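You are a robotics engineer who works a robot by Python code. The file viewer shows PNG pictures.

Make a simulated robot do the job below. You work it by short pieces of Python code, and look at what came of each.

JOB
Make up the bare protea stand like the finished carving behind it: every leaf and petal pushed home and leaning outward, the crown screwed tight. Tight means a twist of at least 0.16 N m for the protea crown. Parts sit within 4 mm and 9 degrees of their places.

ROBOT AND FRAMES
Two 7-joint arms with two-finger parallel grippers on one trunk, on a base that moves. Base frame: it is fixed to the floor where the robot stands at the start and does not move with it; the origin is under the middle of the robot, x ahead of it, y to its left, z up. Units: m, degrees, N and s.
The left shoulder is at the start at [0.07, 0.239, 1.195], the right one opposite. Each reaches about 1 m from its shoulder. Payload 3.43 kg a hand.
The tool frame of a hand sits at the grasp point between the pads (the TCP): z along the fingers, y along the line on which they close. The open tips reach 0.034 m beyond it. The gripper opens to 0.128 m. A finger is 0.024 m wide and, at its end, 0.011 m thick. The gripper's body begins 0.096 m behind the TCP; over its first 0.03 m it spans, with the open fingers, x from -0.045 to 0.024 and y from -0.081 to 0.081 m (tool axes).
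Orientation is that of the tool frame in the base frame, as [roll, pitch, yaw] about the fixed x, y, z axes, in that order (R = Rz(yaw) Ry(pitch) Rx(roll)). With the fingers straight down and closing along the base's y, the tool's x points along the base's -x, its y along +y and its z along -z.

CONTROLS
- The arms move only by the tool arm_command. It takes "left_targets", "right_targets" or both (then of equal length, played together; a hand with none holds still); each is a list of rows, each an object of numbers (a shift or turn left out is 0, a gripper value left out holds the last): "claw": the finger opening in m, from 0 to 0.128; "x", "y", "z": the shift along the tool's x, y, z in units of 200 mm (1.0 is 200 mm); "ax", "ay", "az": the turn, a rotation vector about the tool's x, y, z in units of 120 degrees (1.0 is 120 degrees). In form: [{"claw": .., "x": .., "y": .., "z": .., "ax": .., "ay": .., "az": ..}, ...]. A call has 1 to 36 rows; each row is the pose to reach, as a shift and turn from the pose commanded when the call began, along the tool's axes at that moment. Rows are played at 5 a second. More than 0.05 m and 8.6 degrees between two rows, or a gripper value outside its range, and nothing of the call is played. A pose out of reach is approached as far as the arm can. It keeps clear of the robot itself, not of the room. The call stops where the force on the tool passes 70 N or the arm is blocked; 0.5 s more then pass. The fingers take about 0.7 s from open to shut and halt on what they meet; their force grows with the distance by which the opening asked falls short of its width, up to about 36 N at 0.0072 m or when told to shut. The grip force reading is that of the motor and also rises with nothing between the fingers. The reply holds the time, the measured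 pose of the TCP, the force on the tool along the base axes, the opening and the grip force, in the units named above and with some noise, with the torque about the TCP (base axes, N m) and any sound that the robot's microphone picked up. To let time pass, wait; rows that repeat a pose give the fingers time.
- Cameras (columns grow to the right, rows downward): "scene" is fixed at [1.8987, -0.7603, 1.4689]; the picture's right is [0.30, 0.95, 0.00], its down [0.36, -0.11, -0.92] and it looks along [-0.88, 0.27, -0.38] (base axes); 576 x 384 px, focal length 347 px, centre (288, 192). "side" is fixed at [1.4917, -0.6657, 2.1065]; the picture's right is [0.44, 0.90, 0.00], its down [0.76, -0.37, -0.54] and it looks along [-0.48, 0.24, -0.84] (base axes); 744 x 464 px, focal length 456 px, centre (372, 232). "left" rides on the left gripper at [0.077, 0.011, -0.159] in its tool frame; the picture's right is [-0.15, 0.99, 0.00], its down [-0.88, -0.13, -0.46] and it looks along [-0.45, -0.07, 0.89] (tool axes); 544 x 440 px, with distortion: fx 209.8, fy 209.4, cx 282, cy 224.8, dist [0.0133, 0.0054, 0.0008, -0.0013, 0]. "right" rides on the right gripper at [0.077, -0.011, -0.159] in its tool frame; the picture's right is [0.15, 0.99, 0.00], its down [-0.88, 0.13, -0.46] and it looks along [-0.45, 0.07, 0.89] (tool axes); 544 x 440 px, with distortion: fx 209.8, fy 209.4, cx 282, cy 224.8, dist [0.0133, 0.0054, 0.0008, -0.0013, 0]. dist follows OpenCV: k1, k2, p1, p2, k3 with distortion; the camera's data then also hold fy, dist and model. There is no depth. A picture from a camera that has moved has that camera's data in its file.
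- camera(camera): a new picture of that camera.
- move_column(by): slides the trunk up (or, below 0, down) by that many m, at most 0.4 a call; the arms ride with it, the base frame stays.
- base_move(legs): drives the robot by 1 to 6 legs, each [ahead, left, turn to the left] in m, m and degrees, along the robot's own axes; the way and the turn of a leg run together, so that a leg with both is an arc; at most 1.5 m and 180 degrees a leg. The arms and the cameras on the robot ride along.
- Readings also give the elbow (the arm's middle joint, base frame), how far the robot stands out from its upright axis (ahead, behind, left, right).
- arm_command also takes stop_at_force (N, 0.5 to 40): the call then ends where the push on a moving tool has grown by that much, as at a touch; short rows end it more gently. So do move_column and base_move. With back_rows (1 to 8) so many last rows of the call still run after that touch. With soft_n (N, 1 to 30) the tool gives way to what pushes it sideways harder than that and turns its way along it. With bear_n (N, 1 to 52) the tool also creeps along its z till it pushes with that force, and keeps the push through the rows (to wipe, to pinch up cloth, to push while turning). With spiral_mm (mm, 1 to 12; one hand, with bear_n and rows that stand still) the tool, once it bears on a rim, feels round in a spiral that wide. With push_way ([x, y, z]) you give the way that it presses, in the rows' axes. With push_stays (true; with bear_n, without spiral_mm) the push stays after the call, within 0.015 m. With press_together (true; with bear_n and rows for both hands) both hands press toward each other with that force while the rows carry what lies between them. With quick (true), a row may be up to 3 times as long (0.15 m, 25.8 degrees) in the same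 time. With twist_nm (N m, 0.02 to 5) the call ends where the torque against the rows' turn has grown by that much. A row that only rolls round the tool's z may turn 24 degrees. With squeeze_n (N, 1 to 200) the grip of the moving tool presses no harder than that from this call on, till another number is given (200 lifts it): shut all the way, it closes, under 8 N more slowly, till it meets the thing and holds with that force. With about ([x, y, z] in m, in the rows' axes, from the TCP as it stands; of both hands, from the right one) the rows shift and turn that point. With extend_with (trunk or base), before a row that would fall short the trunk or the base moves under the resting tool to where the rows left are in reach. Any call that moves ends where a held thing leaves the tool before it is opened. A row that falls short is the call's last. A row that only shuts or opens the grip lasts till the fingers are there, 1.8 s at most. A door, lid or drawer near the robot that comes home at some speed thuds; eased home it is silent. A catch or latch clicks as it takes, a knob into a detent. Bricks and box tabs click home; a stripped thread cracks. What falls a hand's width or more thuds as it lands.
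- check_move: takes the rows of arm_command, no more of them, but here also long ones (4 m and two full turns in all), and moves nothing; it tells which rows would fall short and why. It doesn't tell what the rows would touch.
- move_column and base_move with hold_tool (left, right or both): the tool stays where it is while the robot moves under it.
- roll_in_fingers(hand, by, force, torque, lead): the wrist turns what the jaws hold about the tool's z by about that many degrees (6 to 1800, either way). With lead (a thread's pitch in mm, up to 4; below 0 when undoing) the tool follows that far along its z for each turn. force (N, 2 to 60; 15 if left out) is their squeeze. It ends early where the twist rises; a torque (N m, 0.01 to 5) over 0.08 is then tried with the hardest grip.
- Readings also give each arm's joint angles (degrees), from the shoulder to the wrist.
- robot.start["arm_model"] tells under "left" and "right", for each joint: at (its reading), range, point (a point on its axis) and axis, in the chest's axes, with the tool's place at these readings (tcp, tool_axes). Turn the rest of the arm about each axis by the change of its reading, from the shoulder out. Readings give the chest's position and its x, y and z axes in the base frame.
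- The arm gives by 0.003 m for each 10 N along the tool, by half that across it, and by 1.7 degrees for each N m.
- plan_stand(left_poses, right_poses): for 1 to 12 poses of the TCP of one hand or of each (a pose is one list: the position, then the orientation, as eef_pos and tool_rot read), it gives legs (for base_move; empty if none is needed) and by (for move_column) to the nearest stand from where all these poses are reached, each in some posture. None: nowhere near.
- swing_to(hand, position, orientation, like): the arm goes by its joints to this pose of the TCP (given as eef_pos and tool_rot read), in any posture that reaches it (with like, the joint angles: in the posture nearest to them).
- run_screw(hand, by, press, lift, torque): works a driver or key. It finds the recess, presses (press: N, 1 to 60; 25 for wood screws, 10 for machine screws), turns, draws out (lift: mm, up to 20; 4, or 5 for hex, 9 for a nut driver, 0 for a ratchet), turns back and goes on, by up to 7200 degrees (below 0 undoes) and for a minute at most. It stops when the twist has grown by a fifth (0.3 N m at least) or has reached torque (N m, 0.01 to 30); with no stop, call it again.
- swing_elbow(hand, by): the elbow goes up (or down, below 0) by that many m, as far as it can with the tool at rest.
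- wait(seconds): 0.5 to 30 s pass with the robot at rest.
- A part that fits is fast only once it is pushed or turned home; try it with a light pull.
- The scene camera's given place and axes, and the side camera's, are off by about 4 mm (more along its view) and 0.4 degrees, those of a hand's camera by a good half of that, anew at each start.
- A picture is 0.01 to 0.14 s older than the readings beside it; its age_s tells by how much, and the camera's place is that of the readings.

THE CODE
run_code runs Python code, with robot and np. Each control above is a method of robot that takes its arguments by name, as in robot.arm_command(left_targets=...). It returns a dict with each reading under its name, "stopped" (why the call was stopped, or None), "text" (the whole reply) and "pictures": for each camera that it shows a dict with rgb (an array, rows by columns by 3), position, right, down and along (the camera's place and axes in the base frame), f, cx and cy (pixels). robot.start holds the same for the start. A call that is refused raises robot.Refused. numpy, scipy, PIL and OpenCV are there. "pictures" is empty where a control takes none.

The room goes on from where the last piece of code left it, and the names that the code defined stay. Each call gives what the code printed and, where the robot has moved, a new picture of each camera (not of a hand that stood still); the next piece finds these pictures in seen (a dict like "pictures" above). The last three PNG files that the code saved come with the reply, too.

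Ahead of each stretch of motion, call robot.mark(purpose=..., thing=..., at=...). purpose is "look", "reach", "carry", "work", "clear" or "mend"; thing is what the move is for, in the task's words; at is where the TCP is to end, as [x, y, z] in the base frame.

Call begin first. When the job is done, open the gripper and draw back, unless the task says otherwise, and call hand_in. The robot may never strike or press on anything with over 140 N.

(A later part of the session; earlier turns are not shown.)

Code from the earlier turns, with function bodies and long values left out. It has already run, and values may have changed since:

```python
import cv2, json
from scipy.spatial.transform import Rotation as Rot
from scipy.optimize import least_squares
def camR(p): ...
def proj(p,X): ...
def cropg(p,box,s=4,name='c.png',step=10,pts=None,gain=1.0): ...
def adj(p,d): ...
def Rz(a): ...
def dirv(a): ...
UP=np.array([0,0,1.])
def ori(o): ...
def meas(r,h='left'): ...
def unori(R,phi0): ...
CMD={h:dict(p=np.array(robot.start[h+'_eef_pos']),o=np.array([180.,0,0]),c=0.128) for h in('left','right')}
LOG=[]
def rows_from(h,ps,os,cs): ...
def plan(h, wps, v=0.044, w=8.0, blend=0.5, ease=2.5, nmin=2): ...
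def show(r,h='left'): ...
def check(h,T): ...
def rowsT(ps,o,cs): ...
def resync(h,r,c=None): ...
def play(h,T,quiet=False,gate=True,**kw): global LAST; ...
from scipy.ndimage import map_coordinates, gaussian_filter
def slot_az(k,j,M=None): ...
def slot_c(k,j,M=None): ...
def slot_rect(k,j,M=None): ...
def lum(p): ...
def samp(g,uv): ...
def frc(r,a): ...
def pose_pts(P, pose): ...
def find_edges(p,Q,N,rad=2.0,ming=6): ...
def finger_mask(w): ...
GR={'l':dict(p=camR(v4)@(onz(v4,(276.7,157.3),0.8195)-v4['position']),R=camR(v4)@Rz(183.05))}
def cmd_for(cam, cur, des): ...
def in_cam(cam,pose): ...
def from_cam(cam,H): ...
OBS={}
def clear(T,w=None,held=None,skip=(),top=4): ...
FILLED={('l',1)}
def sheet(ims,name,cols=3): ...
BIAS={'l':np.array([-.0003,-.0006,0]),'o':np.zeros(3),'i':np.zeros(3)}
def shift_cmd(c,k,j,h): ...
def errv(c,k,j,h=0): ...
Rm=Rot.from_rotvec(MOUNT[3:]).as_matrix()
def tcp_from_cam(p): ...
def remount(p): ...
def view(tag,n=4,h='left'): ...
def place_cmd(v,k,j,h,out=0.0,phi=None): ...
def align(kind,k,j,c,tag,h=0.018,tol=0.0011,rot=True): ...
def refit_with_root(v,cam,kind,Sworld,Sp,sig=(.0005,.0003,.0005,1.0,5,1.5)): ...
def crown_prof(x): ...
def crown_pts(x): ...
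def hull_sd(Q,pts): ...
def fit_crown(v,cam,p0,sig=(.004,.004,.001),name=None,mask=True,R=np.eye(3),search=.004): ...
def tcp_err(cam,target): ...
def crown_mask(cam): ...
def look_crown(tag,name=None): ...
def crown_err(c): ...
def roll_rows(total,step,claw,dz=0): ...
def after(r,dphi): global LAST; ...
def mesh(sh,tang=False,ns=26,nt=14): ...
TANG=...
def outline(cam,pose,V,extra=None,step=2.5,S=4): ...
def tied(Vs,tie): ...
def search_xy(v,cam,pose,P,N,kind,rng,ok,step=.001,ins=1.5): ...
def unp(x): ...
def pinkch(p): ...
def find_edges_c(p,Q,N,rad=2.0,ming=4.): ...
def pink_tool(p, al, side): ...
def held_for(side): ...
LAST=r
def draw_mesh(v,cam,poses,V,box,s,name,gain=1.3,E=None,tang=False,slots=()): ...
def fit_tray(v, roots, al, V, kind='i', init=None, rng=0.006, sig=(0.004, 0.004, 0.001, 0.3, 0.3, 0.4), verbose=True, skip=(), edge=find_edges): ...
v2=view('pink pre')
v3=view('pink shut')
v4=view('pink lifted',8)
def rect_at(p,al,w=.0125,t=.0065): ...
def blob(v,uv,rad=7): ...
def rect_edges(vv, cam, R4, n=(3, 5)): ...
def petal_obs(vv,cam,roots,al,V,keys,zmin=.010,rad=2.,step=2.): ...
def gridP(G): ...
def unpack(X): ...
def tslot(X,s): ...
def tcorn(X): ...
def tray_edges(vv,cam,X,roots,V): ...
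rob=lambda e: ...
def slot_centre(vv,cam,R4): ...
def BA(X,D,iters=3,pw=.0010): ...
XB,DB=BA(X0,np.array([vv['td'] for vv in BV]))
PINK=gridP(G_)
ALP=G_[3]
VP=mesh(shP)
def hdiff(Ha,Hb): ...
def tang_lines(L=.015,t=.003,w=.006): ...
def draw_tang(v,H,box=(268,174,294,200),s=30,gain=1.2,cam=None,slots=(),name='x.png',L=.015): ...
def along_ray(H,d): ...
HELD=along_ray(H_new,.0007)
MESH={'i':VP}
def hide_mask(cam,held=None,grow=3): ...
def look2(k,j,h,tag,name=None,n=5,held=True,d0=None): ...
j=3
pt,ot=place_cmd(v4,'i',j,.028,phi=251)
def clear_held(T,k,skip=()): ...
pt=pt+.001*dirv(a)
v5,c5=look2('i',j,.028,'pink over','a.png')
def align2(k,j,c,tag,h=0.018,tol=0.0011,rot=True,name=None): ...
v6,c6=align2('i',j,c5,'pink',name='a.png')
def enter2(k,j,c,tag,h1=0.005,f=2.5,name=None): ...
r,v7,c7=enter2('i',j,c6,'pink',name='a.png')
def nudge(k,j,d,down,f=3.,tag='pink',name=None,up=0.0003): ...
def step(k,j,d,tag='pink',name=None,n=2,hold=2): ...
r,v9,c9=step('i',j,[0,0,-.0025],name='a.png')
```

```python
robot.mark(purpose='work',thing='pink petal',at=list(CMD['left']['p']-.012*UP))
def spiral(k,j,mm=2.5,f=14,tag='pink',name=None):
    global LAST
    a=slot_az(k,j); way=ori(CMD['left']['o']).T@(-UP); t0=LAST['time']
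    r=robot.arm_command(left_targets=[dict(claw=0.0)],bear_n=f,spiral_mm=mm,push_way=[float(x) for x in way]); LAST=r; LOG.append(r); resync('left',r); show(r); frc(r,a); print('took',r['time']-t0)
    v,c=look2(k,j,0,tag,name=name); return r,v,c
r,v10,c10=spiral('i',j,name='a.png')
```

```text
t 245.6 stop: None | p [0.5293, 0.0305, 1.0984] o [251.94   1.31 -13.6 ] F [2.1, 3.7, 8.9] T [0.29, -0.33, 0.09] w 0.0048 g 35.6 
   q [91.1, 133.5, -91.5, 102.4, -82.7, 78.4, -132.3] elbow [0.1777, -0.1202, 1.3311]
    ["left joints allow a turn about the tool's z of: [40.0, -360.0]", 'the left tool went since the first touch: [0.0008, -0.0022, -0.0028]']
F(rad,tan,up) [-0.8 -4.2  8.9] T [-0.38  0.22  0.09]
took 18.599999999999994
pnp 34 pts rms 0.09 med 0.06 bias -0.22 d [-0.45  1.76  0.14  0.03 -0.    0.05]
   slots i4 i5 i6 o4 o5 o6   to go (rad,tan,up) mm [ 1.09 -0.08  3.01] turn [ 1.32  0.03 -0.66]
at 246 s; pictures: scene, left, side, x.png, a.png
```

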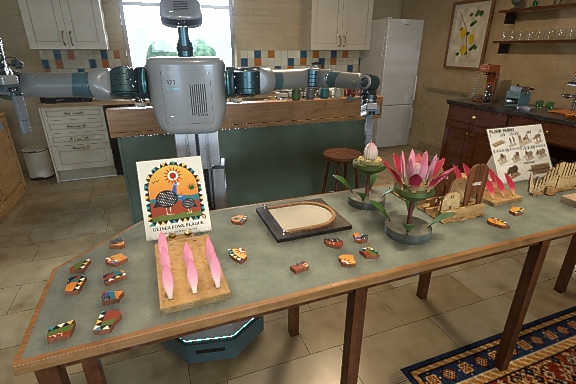

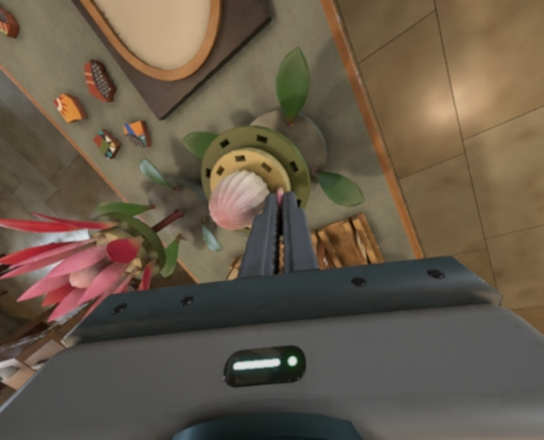

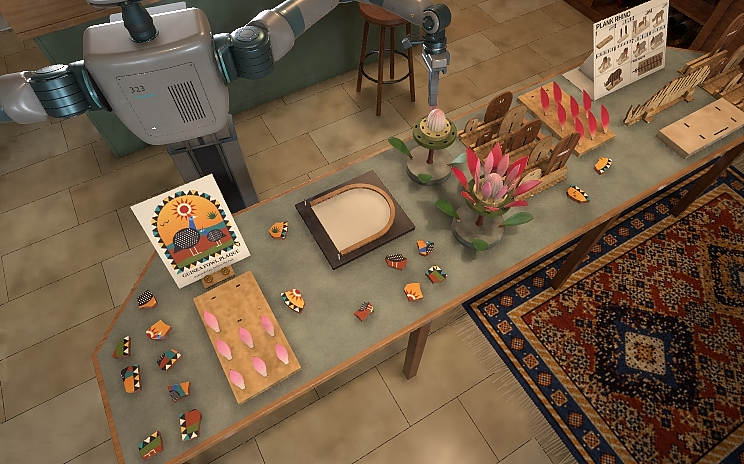

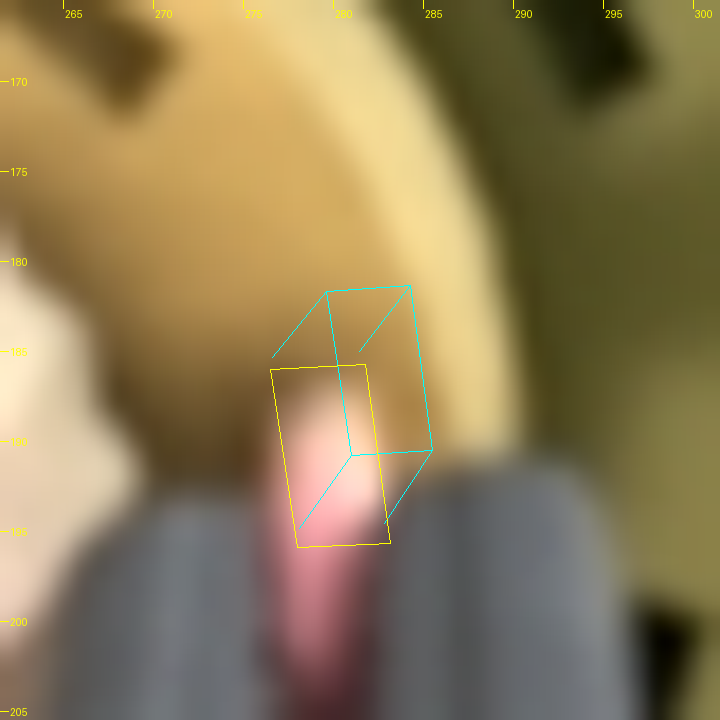

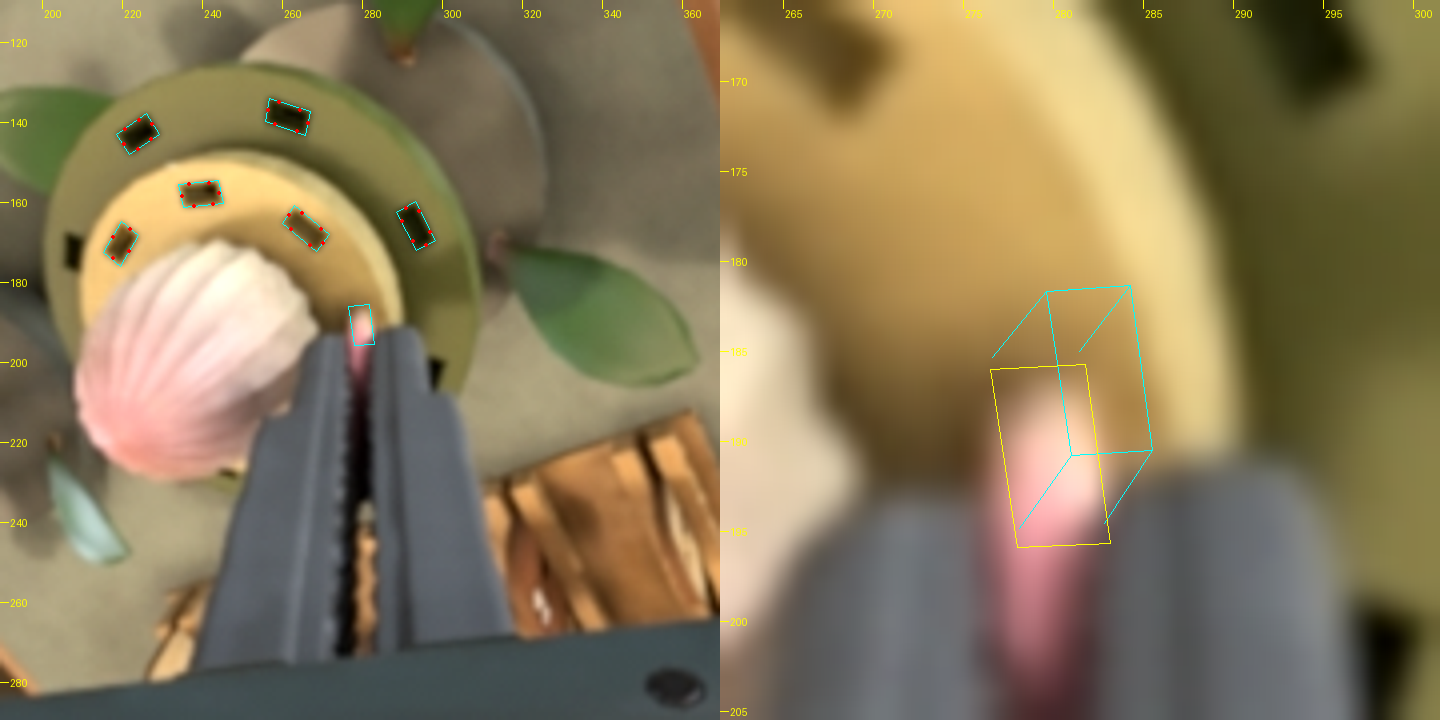

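```python
r,v11,c11=step('i',j,[-.0006,-.002,-.003],name='a.png')
sheet([cropg(vv,(262,176,302,246),9,'x.png',step=10,gain=1.5) for vv in (v5,v7,v9,v10,v11)],'b.png',5)
```

```text
step: None [-0.93 -3.73 14.46] F(rad,tan,up) [-1.  -2.3 14.6] T [-0.28  0.26  0.03]
pnp 34 pts rms 0.11 med 0.07 bias -0.22 d [ 0.41  1.85 -0.3   0.05 -0.01  0.01]
   slots i4 i5 i6 o4 o5 o6   to go (rad,tan,up) mm [ 0.73 -0.25  3.2 ] turn [ 1.26 -0.16 -0.44]
at 246 s; pictures: scene, side, a.png, x.png, b.png
```

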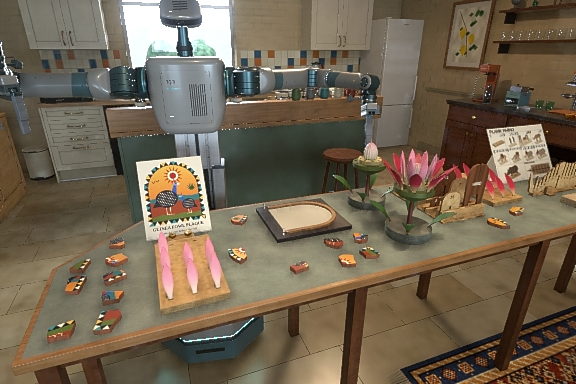

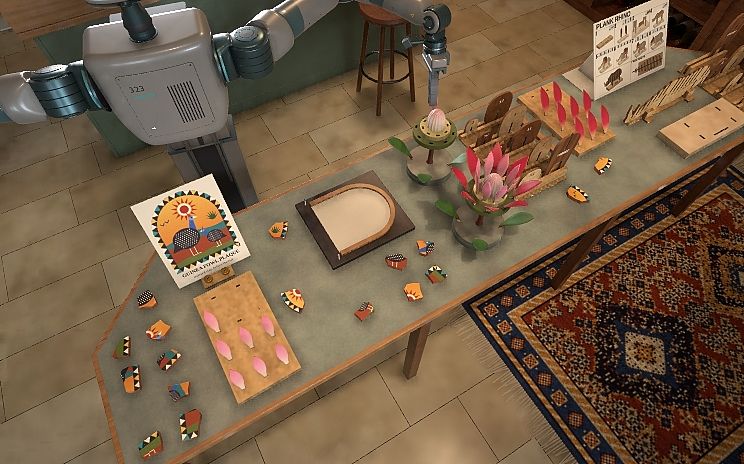

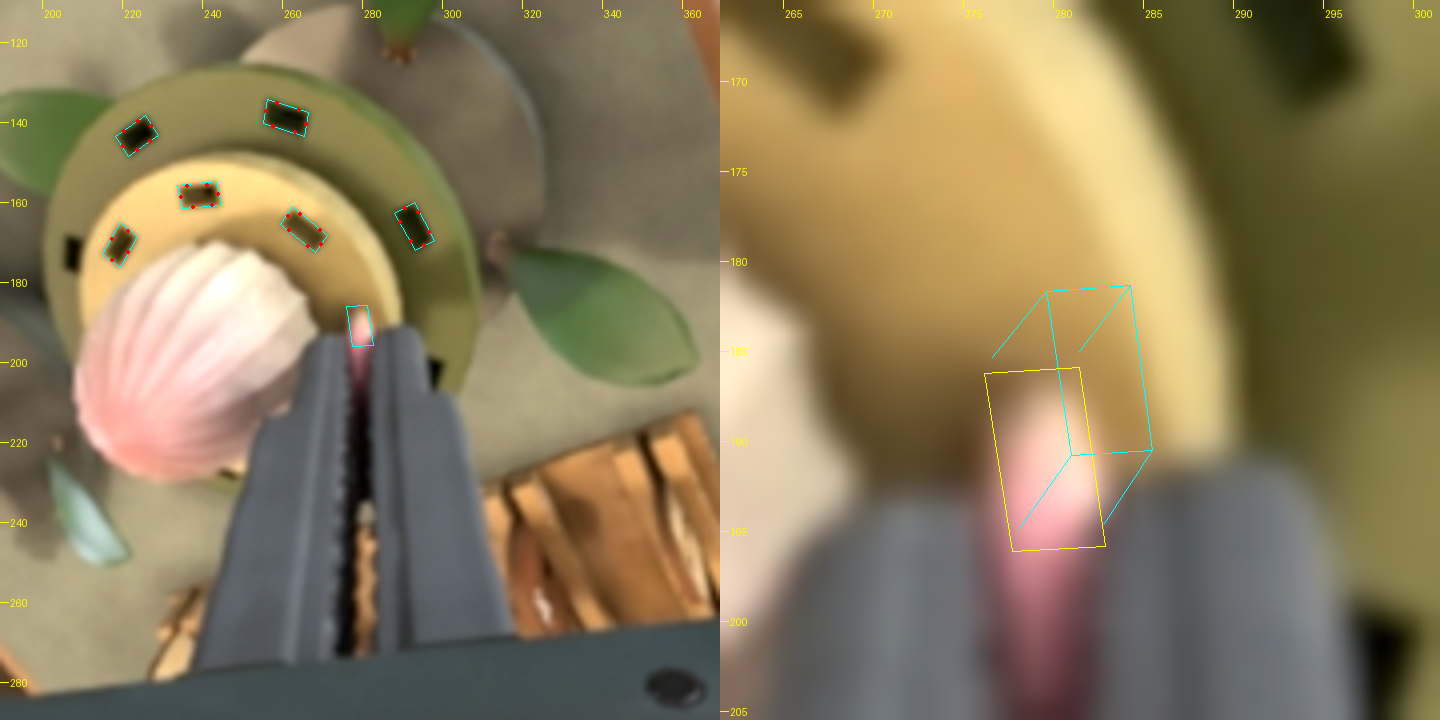

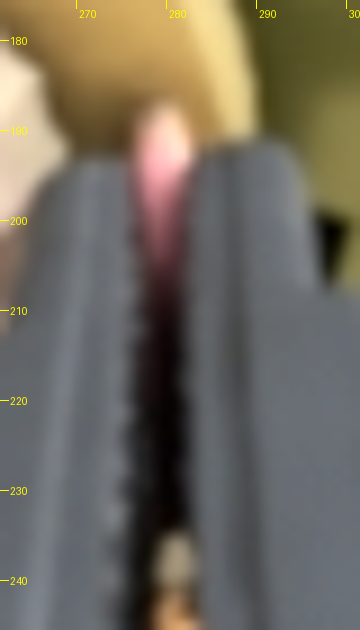

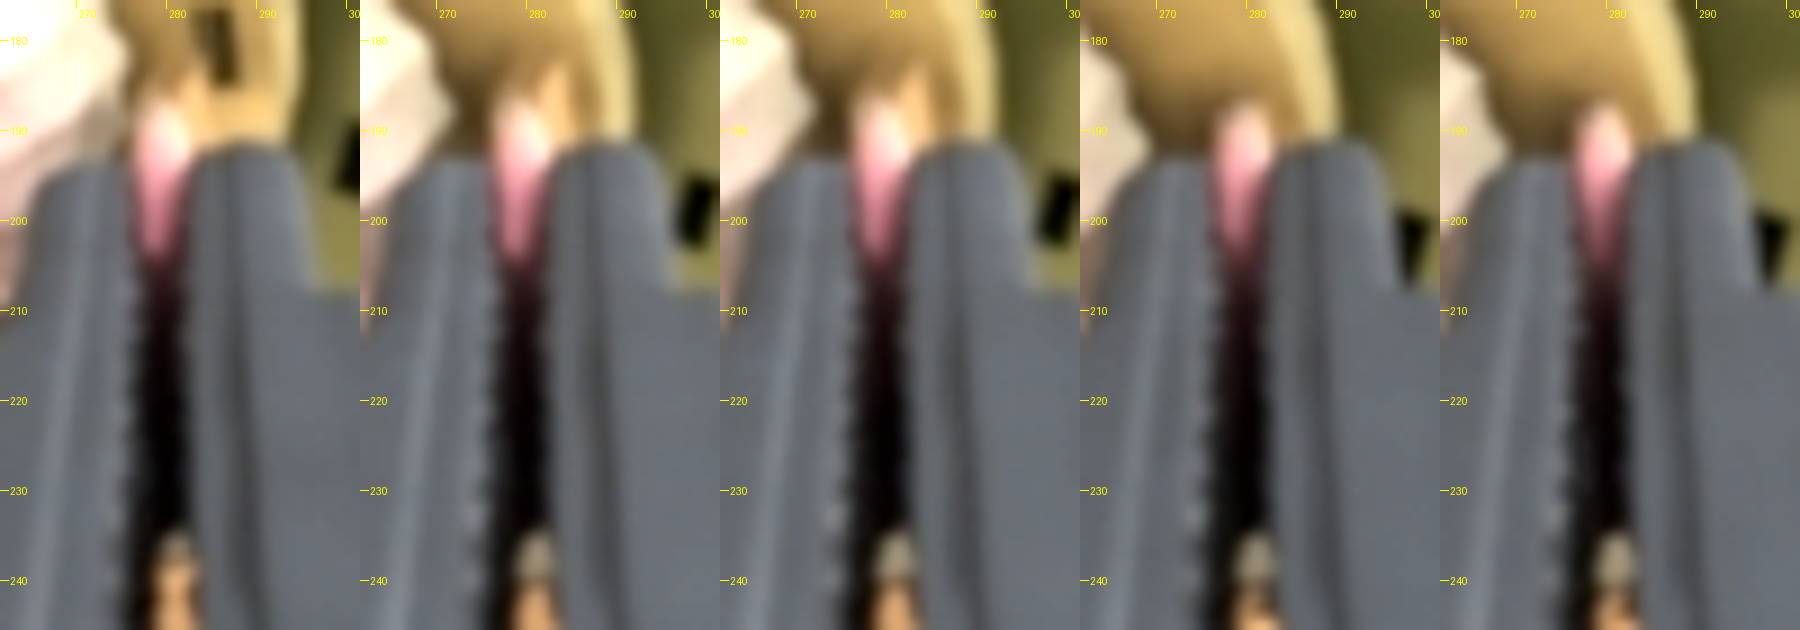

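```python
def lin(v):
    if 'lin' not in v: v['lin']=(v['rgb']/255.)**2.2
    return v['lin']
def edge1(v,q,N,rad=1.75,along=(-.5,0,.5)):
    a=lin(v); ds=np.arange(-rad-1,rad+1.01,.25); D=np.array([-N[1],N[0]])
    pr=np.mean([np.stack([samp(a[...,c],q+s*D+ds[:,None]*N) for c in range(3)],-1) for s in along],0)
    g=np.linalg.norm(pr[4:]-pr[:-4],axis=1); dd=ds[2:-2]; i=np.argmax(g)
    if i<1 or i>len(g)-2: return np.nan,0
    w=np.clip(g-.5*g[i],0,None)*(np.abs(dd-dd[i])<1.6); return w@dd/w.sum(),g[i]/pr.max()
TL={'i':.0125,'o':.0125}
def tang_edges(v,H,k='i',t=.003,w=.006):
    # for a face grasp: near bottom edge, outer bottom edge, near-inner upright edge
    L=TL[k]; P,R=from_cam(v,H); s=np.sign((R.T@(v['position']-P))[1]); out=[]
    segs=[('near',[-t,s*w,-L],[t,s*w,-L],(.35,.5,.65)),('outer',[t,s*w,-L],[t,-s*w,-L],(.2,.35,.5,.65,.8)),('slant',[-t,s*w,-L],[-t,s*w,0],(.3,.5,.7))]
    m=proj(v,P+R@[0,0,-L/2])[0]
    for nm,a_,b_,ts in segs:
        Q=proj(v,pose_pts(np.array([a_,b_]),(P,R))); d=Q[1]-Q[0]; d/=np.linalg.norm(d); N=np.array([d[1],-d[0]]); N*=np.sign(N@(Q.mean(0)-m))
        es=[edge1(v,Q[0]*(1-x)+Q[1]*x,N) for x in ts]
        J=np.array([(proj(v,P+R@((np.array(a_)+b_)/2+1e-3*e_))[0]-proj(v,P+R@((np.array(a_)+b_)/2))[0])@N for e_ in np.eye(3)[:2]])
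        out.append((nm,np.array([e[0] for e in es]),np.mean([e[1] for e in es]),J))
    return out
for o_ in tang_edges(v4,HELD): print(o_[0],o_[1].round(2),round(o_[2],2),o_[3].round(2))
for o_ in tang_edges(v6,HELD): print(o_[0],o_[1].round(2),round(o_[2],2),o_[3].round(2))
for vv,cc in ((v6,c6),(v5,c5)):
    Q=proj(cc,slot_rect('i',3)); m=Q.mean(0)
    for i in range(4):
        a_,b_=Q[i],Q[(i+1)%4]; d=(b_-a_)/np.linalg.norm(b_-a_); N=np.array([d[1],-d[0]]); N*=np.sign(N@((a_+b_)/2-m)); print(N.round(1),np.round([edge1(vv,a_*(1-x)+b_*x,N,1.25)[0] for x in(.3,.5,.7)],2),end=' | ')
    print()
```

```text
near [0.28 0.33 0.35] 0.35 [0.   0.79]
outer [0.19 0.19 0.17 0.15 0.07] 0.35 [ 0.77 -0.  ]
slant [-0.21 -0.27 -0.27] 0.38 [-0.57  0.6 ]
near [nan nan nan] 0.0 [0.   0.79]
outer [0.57 0.54 0.28 0.17 0.15] 0.42 [ 0.77 -0.  ]
slant [-0.42 -0.74   nan] 0.17 [-0.57  0.6 ]
[-0.1 -1. ] [0.4  0.53  nan] | [-1.   0.1] [-0.71  0.02   nan] | [0.1 1. ] [nan nan nan] | [ 1.  -0.1] [nan nan nan] | 
[-0.1 -1. ] [0.2  0.19 0.15] | [-1.   0.1] [-0.12 -0.59 -1.19] | [0.1 1. ] [0.21 0.34 0.33] | [ 1.  -0.1] [0.25 0.27 0.2 ] |
at 246 s; pictures: none, as the robot has not moved
```

```python
TRAY={'i':dict(roots=PINK,al=ALP,V=VP,corn=tcorn(XB),slots={'a':tslot(XB,'a').mean(0),'b':tslot(XB,'b').mean(0),(0,1):PINK[0,1]},left=[k for k in PINK if k!=(0,1)])}
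def fit_tray2(v,kind,init=None,rng=.005,verbose=True,skip=(),held=False):
    Tm=TRAY[kind]; keys=[k for k in Tm['left'] if k not in skip]; roots=Tm['roots']; al=Tm['al']; V=Tm['V']; C4=Tm['corn']; R=Rz(al); d=np.zeros(6) if init is None else np.array(init,float)
    def masks(cam):
        m=finger_mask(v['w']).copy()
        for k in Tm['left']:
            W=pose_pts(V.reshape(-1,3),(roots[k],R))
            if ((W-cam['position'])@camR(cam)[2]).min()>.03: cv2.fillConvexPoly(m,cv2.convexHull(proj(cam,W).round().astype(np.int32)),1)
        if held:
            for P in (V.reshape(-1,3),TANG.reshape(-1,3)): cv2.fillConvexPoly(m,cv2.convexHull(proj(cam,pose_pts(P,from_cam(cam,HELD))).round().astype(np.int32)),1)
        return m
    def vslots(cam,m):
        mm=cv2.dilate(m,np.ones((5,5),np.uint8)).astype(float); out=[]
        for s,p in Tm['slots'].items():
            if (p-cam['position'])@camR(cam)[2]<.05: continue
            Q=proj(cam,rect_at(p,al))
            if Q[:,0].min()>6 and Q[:,0].max()<537 and Q[:,1].min()>6 and Q[:,1].max()<300 and samp(mm,Q).max()<.3: out.append(p)
        return out
    def tedges(cam,m):
        mm=cv2.dilate(m,np.ones((7,7),np.uint8)).astype(float); P_=[];N_=[]
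        for i in range(4):
            a_,b_=C4[i],C4[(i+1)%4]; nrm=np.cross(b_-a_,UP); nrm*=np.sign(nrm@(a_-C4.mean(0)))
            if nrm@(cam['position']-a_)>0: continue
            P=a_+np.linspace(.04,.96,24)[:,None]*(b_-a_); ok=(P-cam['position'])@camR(cam)[2]>.05; Q=proj(cam,P); dd=proj(cam,P+1e-3*(b_-a_))-Q; dd/=np.linalg.norm(dd,axis=1)[:,None]; N=np.c_[dd[:,1],-dd[:,0]]
            N*=np.sign(((Q-proj(cam,P+.02*(C4.mean(0)-P)))*N).sum(1))[:,None]; ok&=(samp(mm,Q)<.3)&(Q[:,0]>5)&(Q[:,0]<538)&(Q[:,1]>5)&(Q[:,1]<300); P_.append(P[ok]); N_.append(N[ok])
        return (np.concatenate(P_),np.concatenate(N_)) if P_ else (np.zeros((0,3)),np.zeros((0,2)))
    if rng:
        cam=adj(v,d); m=masks(cam); fm=finger_mask(v['w']).astype(float); P=[np.zeros((0,3))];N=[np.zeros((0,2))]
        for k in keys:
            if ((pose_pts(V.reshape(-1,3),(roots[k],R))-cam['position'])@camR(cam)[2]).min()<.03: continue
            tie=outline(cam,(roots[k],R),V,step=3.)
            if tie is None: continue
            L=tied([V],tie); W=pose_pts(L,(roots[k],R)); ok=(samp(fm,proj(cam,W))<.3)&(L[:,2]>.02); P.append(W[ok]); N.append(tie[2][ok])
        P=np.concatenate(P); N=np.concatenate(N); S=np.array(vslots(cam,m)).reshape(-1,3); Pe,Ne=tedges(cam,m); gl=gaussian_filter(lum(v),.8); gl=gl/np.percentile(gl,80); a_=v['rgb'].astype(float); gp=gaussian_filter((a_[...,0]-a_[...,1])/(a_.sum(2)+20),.6); best=(-1e9,None)
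        for dx in np.arange(-rng,rng+1e-9,.001):
            for dy in np.arange(-rng,rng+1e-9,.001):
                D=np.array([dx,dy,0]); s=0
                if len(P): Q=proj(cam,P-D); s+=np.sum(np.clip(samp(gp,Q-1.5*N)-samp(gp,Q+1.5*N),-.1,.1))*5
                if len(S): s-=20*np.sum(samp(gl,proj(cam,S-D)))
                if len(Pe): Q=proj(cam,Pe-D); s+=np.sum(np.clip(samp(gl,Q-1.2*Ne)-samp(gl,Q+1.2*Ne),-.4,.4))
                if s>best[0]: best=(s,D)
        d[:3]+=best[1]
    b0=Tm.get('bias',(-.126,.06))
    for it in range(3):
        cam=adj(v,d); m=masks(cam); rad=2.5 if it==0 else 1.75
        po=petal_obs(v,cam,roots,al,V,keys,zmin=.012,rad=rad); so=[(p,slot_centre(v,cam,rect_at(p,al))) for p in vslots(cam,m)]; so=[(p,x[0]) for p,x in so if x is not None]
        Pe,Ne=tedges(cam,m); Ee=np.zeros((0,2))
        if len(Pe): Q=proj(cam,Pe); e=find_edges(v,Q,Ne,rad); ok=~np.isnan(e); Pe,Ne,Ee=Pe[ok],Ne[ok],(Q+e[:,None]*Ne)[ok]
        Pp=np.concatenate([np.zeros((0,3))]+[roots[k]+tied([V],tie)@R.T for k,tie,E,N in po]); Ep=np.concatenate([np.zeros((0,2))]+[o_[2] for o_ in po]); Np=np.concatenate([np.zeros((0,2))]+[o_[3] for o_ in po])
        def res(x,split=False):
            cam=adj(v,x); out=[rob((((proj(cam,Pp)-Ep)*Np).sum(1)+b0[0])/.4)*.5 if len(Pp) else np.zeros(0),rob(np.ravel([proj(cam,p)[0]-uv for p,uv in so])/.15) if so else np.zeros(0),rob((((proj(cam,Pe)-Ee)*Ne).sum(1)+b0[1])/.3)*.6 if len(Pe) else np.zeros(0),x[:3]/.002,x[3:]/np.radians(.25)]
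            return out if split else np.concatenate(out)
        o_=least_squares(res,d,x_scale=[1e-3]*3+[3e-3]*3); d=o_.x
    if verbose: print('tray',[(len(e),float(np.sqrt(np.mean(e*e)).round(2))) for e in res(d,True)[:3] if len(e)],'d',(d*[1e3,1e3,1e3,57.3,57.3,57.3]).round(2))
    v['E']=np.r_[Ep,Ee,np.array([uv for p,uv in so]).reshape(-1,2)]; v['td']=d; v['tcam']=adj(v,d); return v['tcam']
def let_go(k,j,w=.015,relief=(0,0,.004),out=.078):
    # unload while opening, then leave along the blade; returns the rows
    a=slot_az(k,j); p=CMD['left']['p']+Rz(a)@np.array(relief); o=CMD['left']['o']; z=ori(o)[:,2]
    FILLED.add((k,j)); OBS[f'{k}{j}']=pose_pts(MESH[k][::2,::2].reshape(-1,3),(slot_c(k,j)-.003*UP,Rz(a)))
    return rowsT([CMD['left']['p']*.4+p*.6,p,p],o,[w]*3),p-out*z
def after(rows,wps,**kw):
    keep=dict(CMD['left']); CMD['left']=dict(p=rows[-1,:3],o=rows[-1,3:6],c=rows[-1,6])
    try: return plan('left',wps,**kw)
    finally: CMD['left']=keep
TILT=13.9
def pink_tool(p,al,side): return p+.0213*dirv(al)+.0820*UP,np.array([al+90*side,0,-side*TILT])
GR['iA']=held_for(1); GR['iB']=held_for(-1); hdiff(HELD,GR['iA'])
rows,pup=let_go('i',3,relief=(0,-.001,.004))
g,og=pink_tool(PINK[0,0],ALP,1); zt=ori(og)[:,2]; o_now=CMD['left']['o']
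T2=after(rows,[(pup,o_now,None),(pup+.035*UP+[.03,-.06,0],None,.018),([.76,-.27,1.19],[262,0,-13.9],None),([.86,-.60,1.10],og,None),(g-.12*zt,og,None),(g-.07*zt,og,None)])
clear(T2); clear(T2[5:]); print(len(T2),check('left',np.r_[rows,T2]))
```

```text
dH (rad,tan,up) mm [-1.13  0.05  0.45] deg [ 0.05  0.34 -0.28]
clearance mm [('i3/finger', 5), ('pink(0, 0)/finger', 14), ('crown/finger', 18), ('stand/finger', 59)]
clearance mm [('pink(0, 0)/finger', 14), ('pink(1, 0)/finger', 82), ('pink(1, 1)/finger', 98), ('crown/finger', 99)]
29 every row is in reach
at 246 s; pictures: scene, side
```

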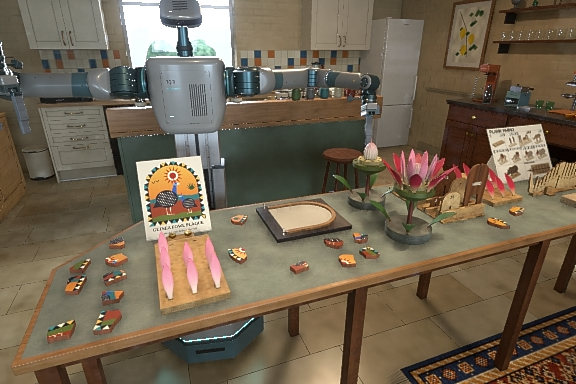

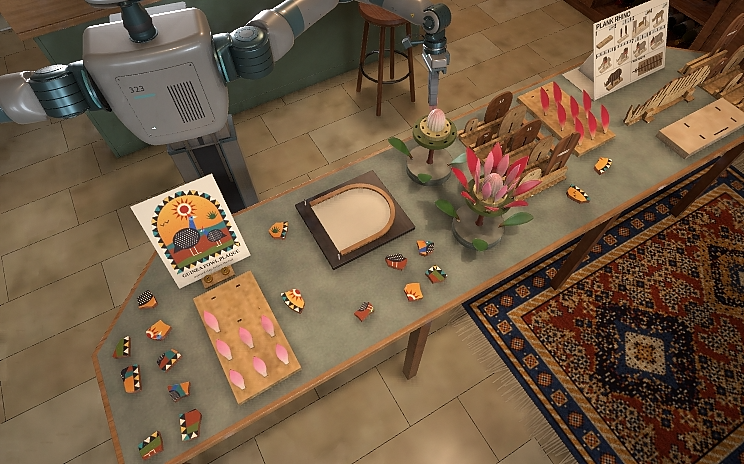

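```python
NAME={'l':'leaf','o':'red petal','i':'pink petal'}
def back_off(k,j,rows,pup,tag='free'):
    robot.mark(purpose='clear',thing=NAME[k],at=[float(x) for x in pup])
    T=np.r_[rows,after(rows,[(pup,None,None)],v=.03,ease=1.2)]; r=play('left',T,quiet=True); frc(r,slot_az(k,j))
    v,c=look2(k,j,0,tag,held=False); print(); return v,c
vf,cf=back_off('i',3,rows,pup)
draw_mesh(vf,cf,[(slot_c('i',3)-.003*UP,Rz(slot_az('i',3)))],VP,(200,110,340,250),6,'a.png',gain=1.4)
robot.mark(purpose='reach',thing='pink petal',at=list(g))
T2=plan('left',[(pup+.03*UP+[.03,-.06,0],None,.018),([.76,-.27,1.19],[262,0,-13.9],None),([.86,-.60,1.10],og,None),(g-.12*zt,og,None),(g-.07*zt,og,None)])
if clear(T2)>.012:
    r=play('left',T2); v=view('pink hover'); c=fit_tray2(v,'i')
    draw_mesh(v,c,[(PINK[k],Rz(ALP)) for k in TRAY['i']['left']],VP,(60,40,460,300),3,'b.png',E=v['E'])
```

```text
F(rad,tan,up) [ 0.   0.  -0.4] T [-0.03 -0.01 -0.01]
pnp 24 pts rms 0.1 med 0.07 bias -0.21 d [ 0.35  2.06 -0.05  0.05 -0.01 -0.  ]
   slots i4 i5 i6 o4 o5 o6 
clearance mm [('pink(0, 0)/finger', 14), ('i3/finger', 28), ('crown/finger', 72), ('pink(1, 0)/finger', 82)]
t 255.3 stop: None | p [0.8226, -0.8757, 0.9759] o [273.96  -0.5  -13.4 ] F [0.3, -0.2, -0.2] T [0.02, 0.01, 0.0] w 0.0179 g 0.0 
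   q [73.3, 5.0, -90.4, 100.3, -119.9, 94.2, 16.3] elbow [0.8106, -0.5359, 1.2087]
    ["left joints allow a turn about the tool's z of: [200.0, -170.0]"]
tray [(183, 0.23), (6, 0.44), (35, 0.23)] d [ 0.31  0.96  0.57  0.25  0.06 -0.01]
at 255 s; pictures: scene, left, side, a.png, b.png
```

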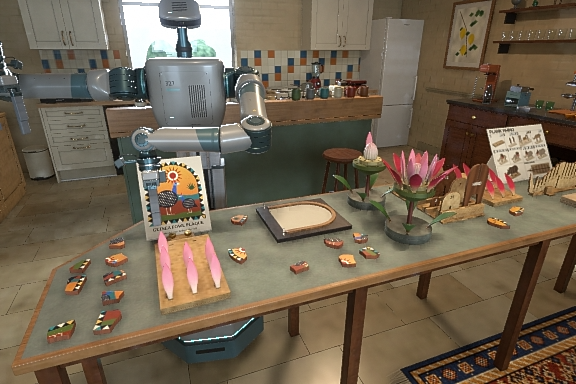

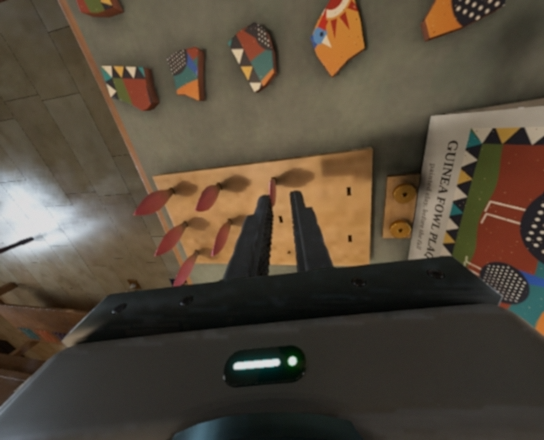

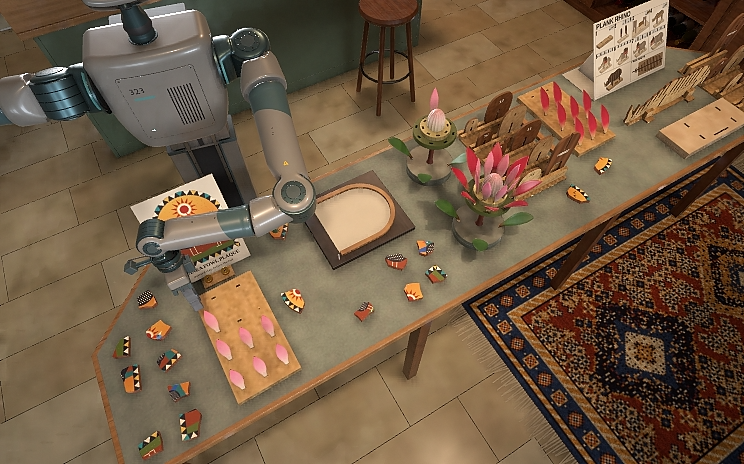

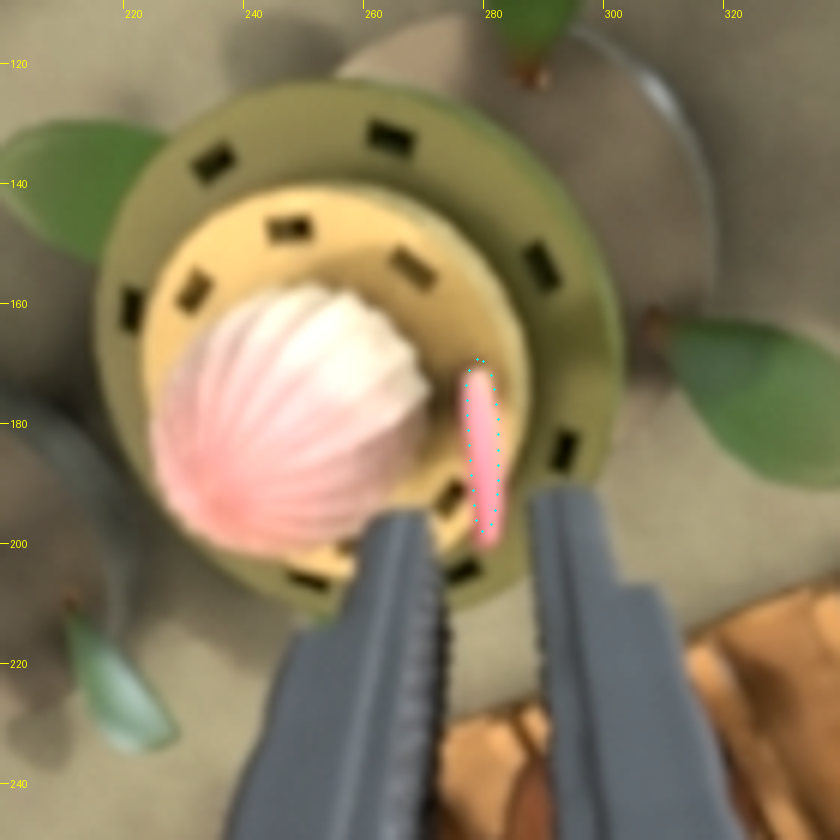

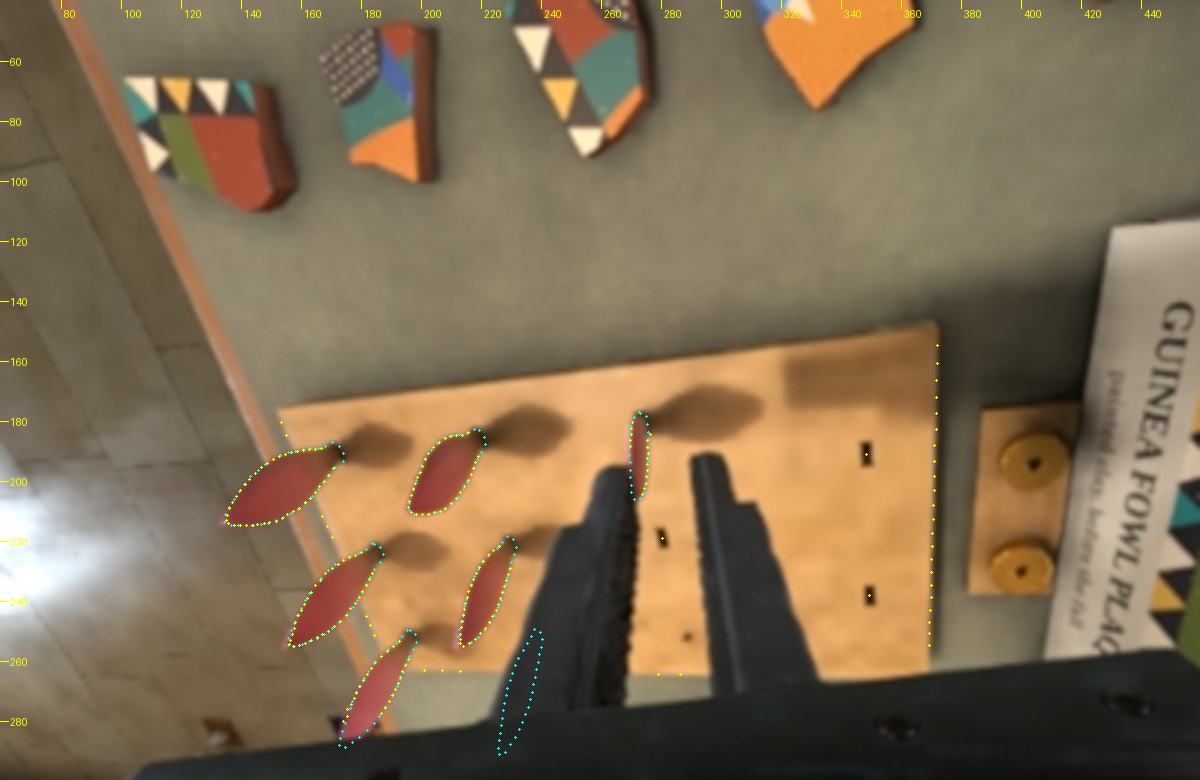

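```python
PAIRS=[]
def avg_meas(n=6,h='left'):
    ps=[];Rs=[]
    for i in range(n):
        rr=robot.camera(camera='left'); p,R=meas(rr,h); ps.append(p); Rs.append(R)
    return np.mean(ps,0),Rot.from_matrix(np.array(Rs)).mean().as_matrix(),np.std(ps,0)
def recal(pairs,verbose=True):
    # rigid error between my record of the commanded pose and the robot's
    p0=CMD['left']['p']
    def res(x):
        Rg=Rot.from_rotvec(x[3:]).as_matrix(); out=[]
        for pc,oc,pm,Rm in pairs: out+=[(p0+x[:3]+Rg@(pc-p0)-pm)/.0012,Rot.from_matrix(Rg@ori(oc)@Rm.T).as_rotvec()/np.radians(.3)]
        return np.concatenate(out)
    o_=least_squares(res,np.zeros(6)); x=o_.x; Rg=Rot.from_rotvec(x[3:]).as_matrix()
    if verbose: print('recal',(x*[1e3,1e3,1e3,57.3,57.3,57.3]).round(2),'rms',np.sqrt(np.mean(o_.fun**2)).round(2))
    CMD['left']['p']=p0+x[:3]; CMD['left']['o']=unori(Rg@ori(CMD['left']['o']),CMD['left']['o'][0])
pm,Rm,sd_=avg_meas(); print(pm,sd_,CMD['left'])
recal([(pup,o_now)+meas(LOG[-2]),(CMD['left']['p'],CMD['left']['o'],pm,Rm)]); print(CMD['left'])
def play(h,T,quiet=False,gate=True,**kw):
    global LAST
    if gate:
        t=check(h,T)
        if 'every row is in reach' not in t: raise RuntimeError(t)
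    for i in range(0,len(T),36):
        t=T[i:i+36]; r=robot.arm_command(**{h+'_targets':rows_from(h,t[:,:3],t[:,3:6],t[:,6])},**kw); LAST=r; LOG.append(r)
        if r['stopped'] or 'out of reach' in r['text']:
            p,R=meas(r,h); K=np.r_[[np.r_[CMD[h]['p'],CMD[h]['o'],CMD[h]['c']]],t]; K=np.concatenate([K[n]+np.linspace(0,1,20)[:,None]*(K[n+1]-K[n]) for n in range(len(K)-1)])
            k=np.argmin(np.linalg.norm(K[:,:3]-p,axis=1)); CMD[h]=dict(p=K[k,:3].copy(),o=K[k,3:6].copy(),c=K[k,6]); break
        CMD[h]=dict(p=t[-1,:3].copy(),o=t[-1,3:6].copy(),c=t[-1,6])
    if not quiet: show(r,h)
    return r
def to_grasp(c,key,root,al,w=None):
    t_,R_=tcp_from_cam(c); pt,ot=cmd_for(c,from_cam(c,GR[key]),(root,Rz(al))); return pt,ot
pt,ot=to_grasp(c,'iA',PINK[0,0],ALP); print(pt,ot,(pt-g)*1e3)
```

```text
Traceback (most recent call last):
  File "code117", line 17, in <module>
    pm,Rm,sd_=avg_meas(); print(pm,sd_,CMD['left'])
              ~~~~~~~~^^
  File "code117", line 5, in avg_meas
    rr=robot.camera(camera='left'); p,R=meas(rr,h); ps.append(p); Rs.append(R)
                                        ~~~~^^^^^^
  File "code14", line 9, in meas
    def meas(r,h='left'): return np.array(r[h+'_eef_pos']),Rot.from_euler('xyz',r[h+'_tool_rot'],degrees=True).as_matrix()
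                                          ~^^^^^^^^^^^^^^
KeyError: 'left_eef_pos'
at 255 s; pictures: none, as the robot has not moved
```

```python
print([robot.camera(camera='left')['pictures']['left']['position'] for i in range(4)])
print(CMD['left'])
recal([(pup,o_now)+meas(LOG[-2]),(CMD['left']['p'],CMD['left']['o'])+meas(LOG[-1])]); print(CMD['left'])
def play(h,T,quiet=False,gate=True,**kw):
    global LAST
    if gate:
        t=check(h,T)
        if 'every row is in reach' not in t: raise RuntimeError(t)
    for i in range(0,len(T),36):
        t=T[i:i+36]; r=robot.arm_command(**{h+'_targets':rows_from(h,t[:,:3],t[:,3:6],t[:,6])},**kw); LAST=r; LOG.append(r)
        if r['stopped'] or 'out of reach' in r['text']:
            p,R=meas(r,h); K=np.r_[[np.r_[CMD[h]['p'],CMD[h]['o'],CMD[h]['c']]],t]; K=np.concatenate([K[n]+np.linspace(0,1,20)[:,None]*(K[n+1]-K[n]) for n in range(len(K)-1)])
            k=np.argmin(np.linalg.norm(K[:,:3]-p,axis=1)); CMD[h]=dict(p=K[k,:3].copy(),o=K[k,3:6].copy(),c=K[k,6]); break
        CMD[h]=dict(p=t[-1,:3].copy(),o=t[-1,3:6].copy(),c=t[-1,6])
    if not quiet: show(r,h)
    return r
def to_grasp(c,key,root,al): return cmd_for(c,from_cam(c,GR[key]),(root,Rz(al)))
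pt,ot=to_grasp(c,'iA',PINK[0,0],ALP); print(pt,ot,(pt-g)*1e3)
```

```text
[array([ 0.7813, -0.9533,  1.1289]), array([ 0.7813, -0.9533,  1.1289]), array([ 0.7813, -0.9533,  1.1289]), array([ 0.7813, -0.9533,  1.1289])]
{'p': array([ 0.8362, -0.8678,  0.9729]), 'o': array([274.8137,   0.    , -13.9   ]), 'c': np.float64(0.018)}
recal [-14.32  -5.68   3.48  -0.55   0.45  -0.82] rms 0.84
{'p': array([ 0.8219, -0.8735,  0.9764]), 'o': array([274.0588,  -0.5153, -13.4138]), 'c': np.float64(0.018)}
[ 0.8504 -0.866   0.9052] [274.9215  -0.1521 -14.03  ] [-2.5416  0.4074  0.2492]
at 255 s; pictures: none, as the robot has not moved
```

```python
def descend(pt,ot,w=None):
    z=ori(ot)[:,2]; p0=CMD['left']['p']; o0=CMD['left']['o']; w=CMD['left']['c'] if w is None else w; d0=(pt-p0)@z; lat=p0-(pt-d0*z)
    if np.linalg.norm(lat)>.005: ds=[d0-.001,d0-.003,d0-.008]; fs=[.4,.85,1]
    else: ds=[d0-.006]; fs=[1]
    n=max(3,int(np.ceil(ds[-1]/.017))); s=np.arange(1,n+2)/(n+1.); ds+=list(ds[-1]*(1-(.5-.5*np.cos(np.pi*(.15+.85*s))))); fs+=[1]*(n+1)
    return np.array([np.r_[pt-d*z+lat*(1-f_),o0+(ot-o0)*f_,w] for d,f_ in zip(ds,fs)])
def pre_err(c,key,root,al):
    P_,R_=from_cam(c,GR[key]); t_,Rt=tcp_from_cam(c); gp=root+Rz(al)@(R_.T@(t_-P_))
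    e=Rt.T@(gp-t_); print('tcp to go (tool) mm',(e*1e3).round(2),'turn',np.degrees(Rot.from_matrix(Rz(al)@R_.T).as_rotvec()@Rz(al)).round(2)); return e
pre_err(v3['tcam'],'iA',PINK[0,1],ALP); pre_err(v2['tcam'],'iA',PINK[0,1],ALP)
T=descend(pt,ot); print(((T[:,:3]-pt)@ori(ot)*1e3).round(1).T)
r=play('left',T); v2=view('pink pre'); c2=fit_tray2(v2,'i',init=v['td'],rng=.003); e=pre_err(c2,'iA',PINK[0,0],ALP)
cropg(v2,(240,150,320,260),7,'b.png',step=10,gain=1.6);
```

```text
tcp to go (tool) mm [ 0.08 -0.47 -0.87] turn [ 0.05  0.34 -0.28]
tcp to go (tool) mm [-0.28  0.67 -0.54] turn [0.26 0.78 0.15]
[[  3.1   0.8   0.    0.    0.   -0.   -0.   -0.    0. ]
 [  6.6   1.6   0.    0.   -0.   -0.    0.   -0.    0. ]
 [-75.1 -73.1 -68.1 -54.8 -41.1 -26.1 -12.6  -3.3   0. ]]
t 257.4 stop: None | p [0.8508, -0.8668, 0.906] o [274.91  -0.1  -13.8 ] F [-0.4, -0.8, -1.0] T [-0.02, 0.06, 0.0] w 0.0179 g 0.0 
   q [69.1, 5.5, -94.3, 92.5, -125.0, 87.6, 12.3] elbow [0.8002, -0.5313, 1.1812]
    ["left joints allow a turn about the tool's z of: [200.0, -190.0]"]
tray [(235, 0.28), (2, 0.29), (24, 0.17)] d [-0.64  1.47 -0.12  0.28  0.11  0.02]
tcp to go (tool) mm [ 0.32 -0.15  0.85] turn [0.24 0.02 0.01]
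at 257 s; pictures: scene, left, side, b.png
```

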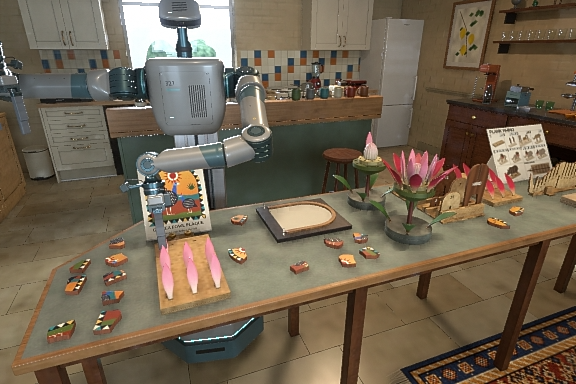

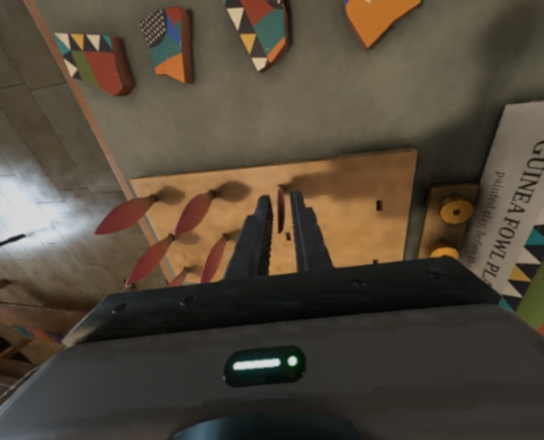

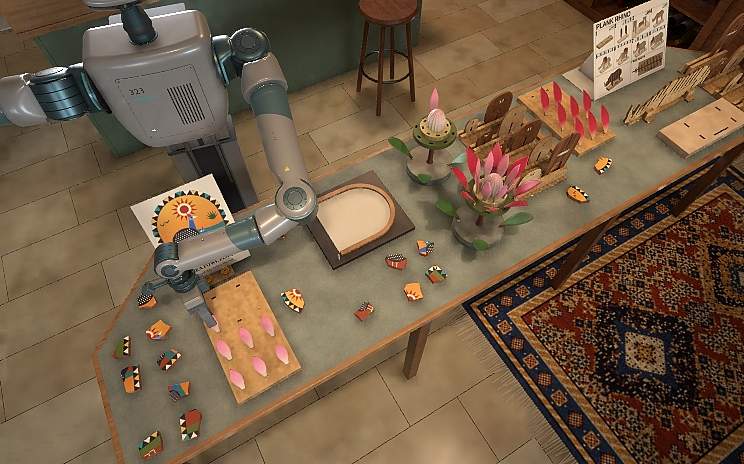

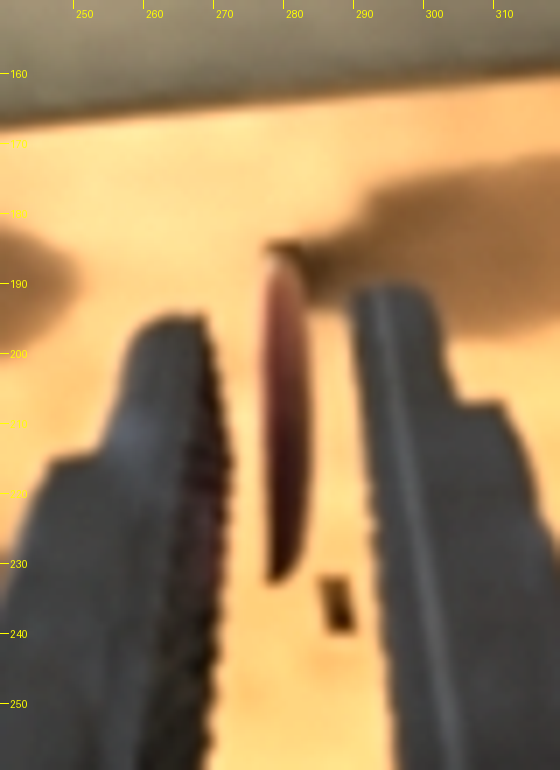

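```python
def take(kind,key,k,v2,e,j,y0=-.0002,lift=(.003,.009,.017,.03,.05,.075,.10),name='a.png'):
    global HELD
    Tm=TRAY[kind]; Rt=ori(CMD['left']['o']); dy=e[1]-y0; dx=e[0] if abs(e[0])>.0015 else 0; pt=CMD['left']['p']+Rt@np.array([dx,dy if abs(dy)>.0005 else 0,0]); o=CMD['left']['o']
    cl=[CMD['left']['c']-.004,0,0] if (abs(dy)>.0005 or dx) else [0,0]
    r=play('left',rowsT([pt]*len(cl),o,cl),gate=False,quiet=True); print('shut w',r['left_grip_width'],'g',r['left_grasp_force'],end=' '); frc(r,Tm['al'])
    v3=view('shut'); c3=fit_tray2(v3,kind,init=v2['td'],rng=0); pre_err(c3,key,Tm['roots'][k],Tm['al']); HELD=in_cam(c3,(Tm['roots'][k],Rz(Tm['al']))); hdiff(HELD,GR[key])
    if not .0035<r['left_grip_width']<.008: raise RuntimeError('grip')
    robot.mark(purpose='carry',thing=NAME[kind],at=[float(x) for x in slot_c(kind,j)+.0213*dirv(slot_az(kind,j))+.08*UP])
    r=play('left',rowsT([pt+d*UP for d in lift],o,[0]*len(lift)),quiet=True); print('lifted w',r['left_grip_width'],r['stopped'],end=' '); frc(r,Tm['al'])
    Tm['left'].remove(k); Tm['slots'][k]=Tm['roots'][k]; OBS.pop(f'pink{k}' if kind=='i' else f'red{k}',None)
    v4=view('lifted',8)
    for o_ in tang_edges(v4,HELD,kind): print('  ',o_[0],o_[1].round(2),round(o_[2],2),o_[3].round(2))
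    sheet([draw_tang(v4,HELD,s=20,L=TL[kind]),draw_tang(v3,HELD,s=20,gain=1.5,L=TL[kind])],name,2); return v3,v4
v3,v4=take('i','iA',(0,0),v2,e,4)
```

```text
shut w 0.0046 g 36.2 F(rad,tan,up) [ 0.2 -0.   0. ] T [-0.06 -0.13  0.  ]
tray [(205, 0.28), (2, 0.1), (24, 0.18)] d [ 0.7   1.35  0.61  0.25  0.13 -0.08]
tcp to go (tool) mm [-0.14 -0.39  0.87] turn [ 0.38  0.34 -0.03]
  dH (rad,tan,up) mm [-1.07  0.41 -0.62] deg [ 0.38  0.34 -0.03]
lifted w 0.0046 None F(rad,tan,up) [-0.1  0.3 -0.4] T [-0.   -0.01  0.01]
   near [0.68 0.69 0.69] 0.4 [0.   0.79]
   outer [-0.19 -0.21 -0.21 -0.2  -0.3 ] 0.38 [ 0.77 -0.  ]
   slant [0.42 0.44 0.42] 0.4 [-0.57  0.6 ]
at 260 s; pictures: scene, left, side, x.png, a.png
```

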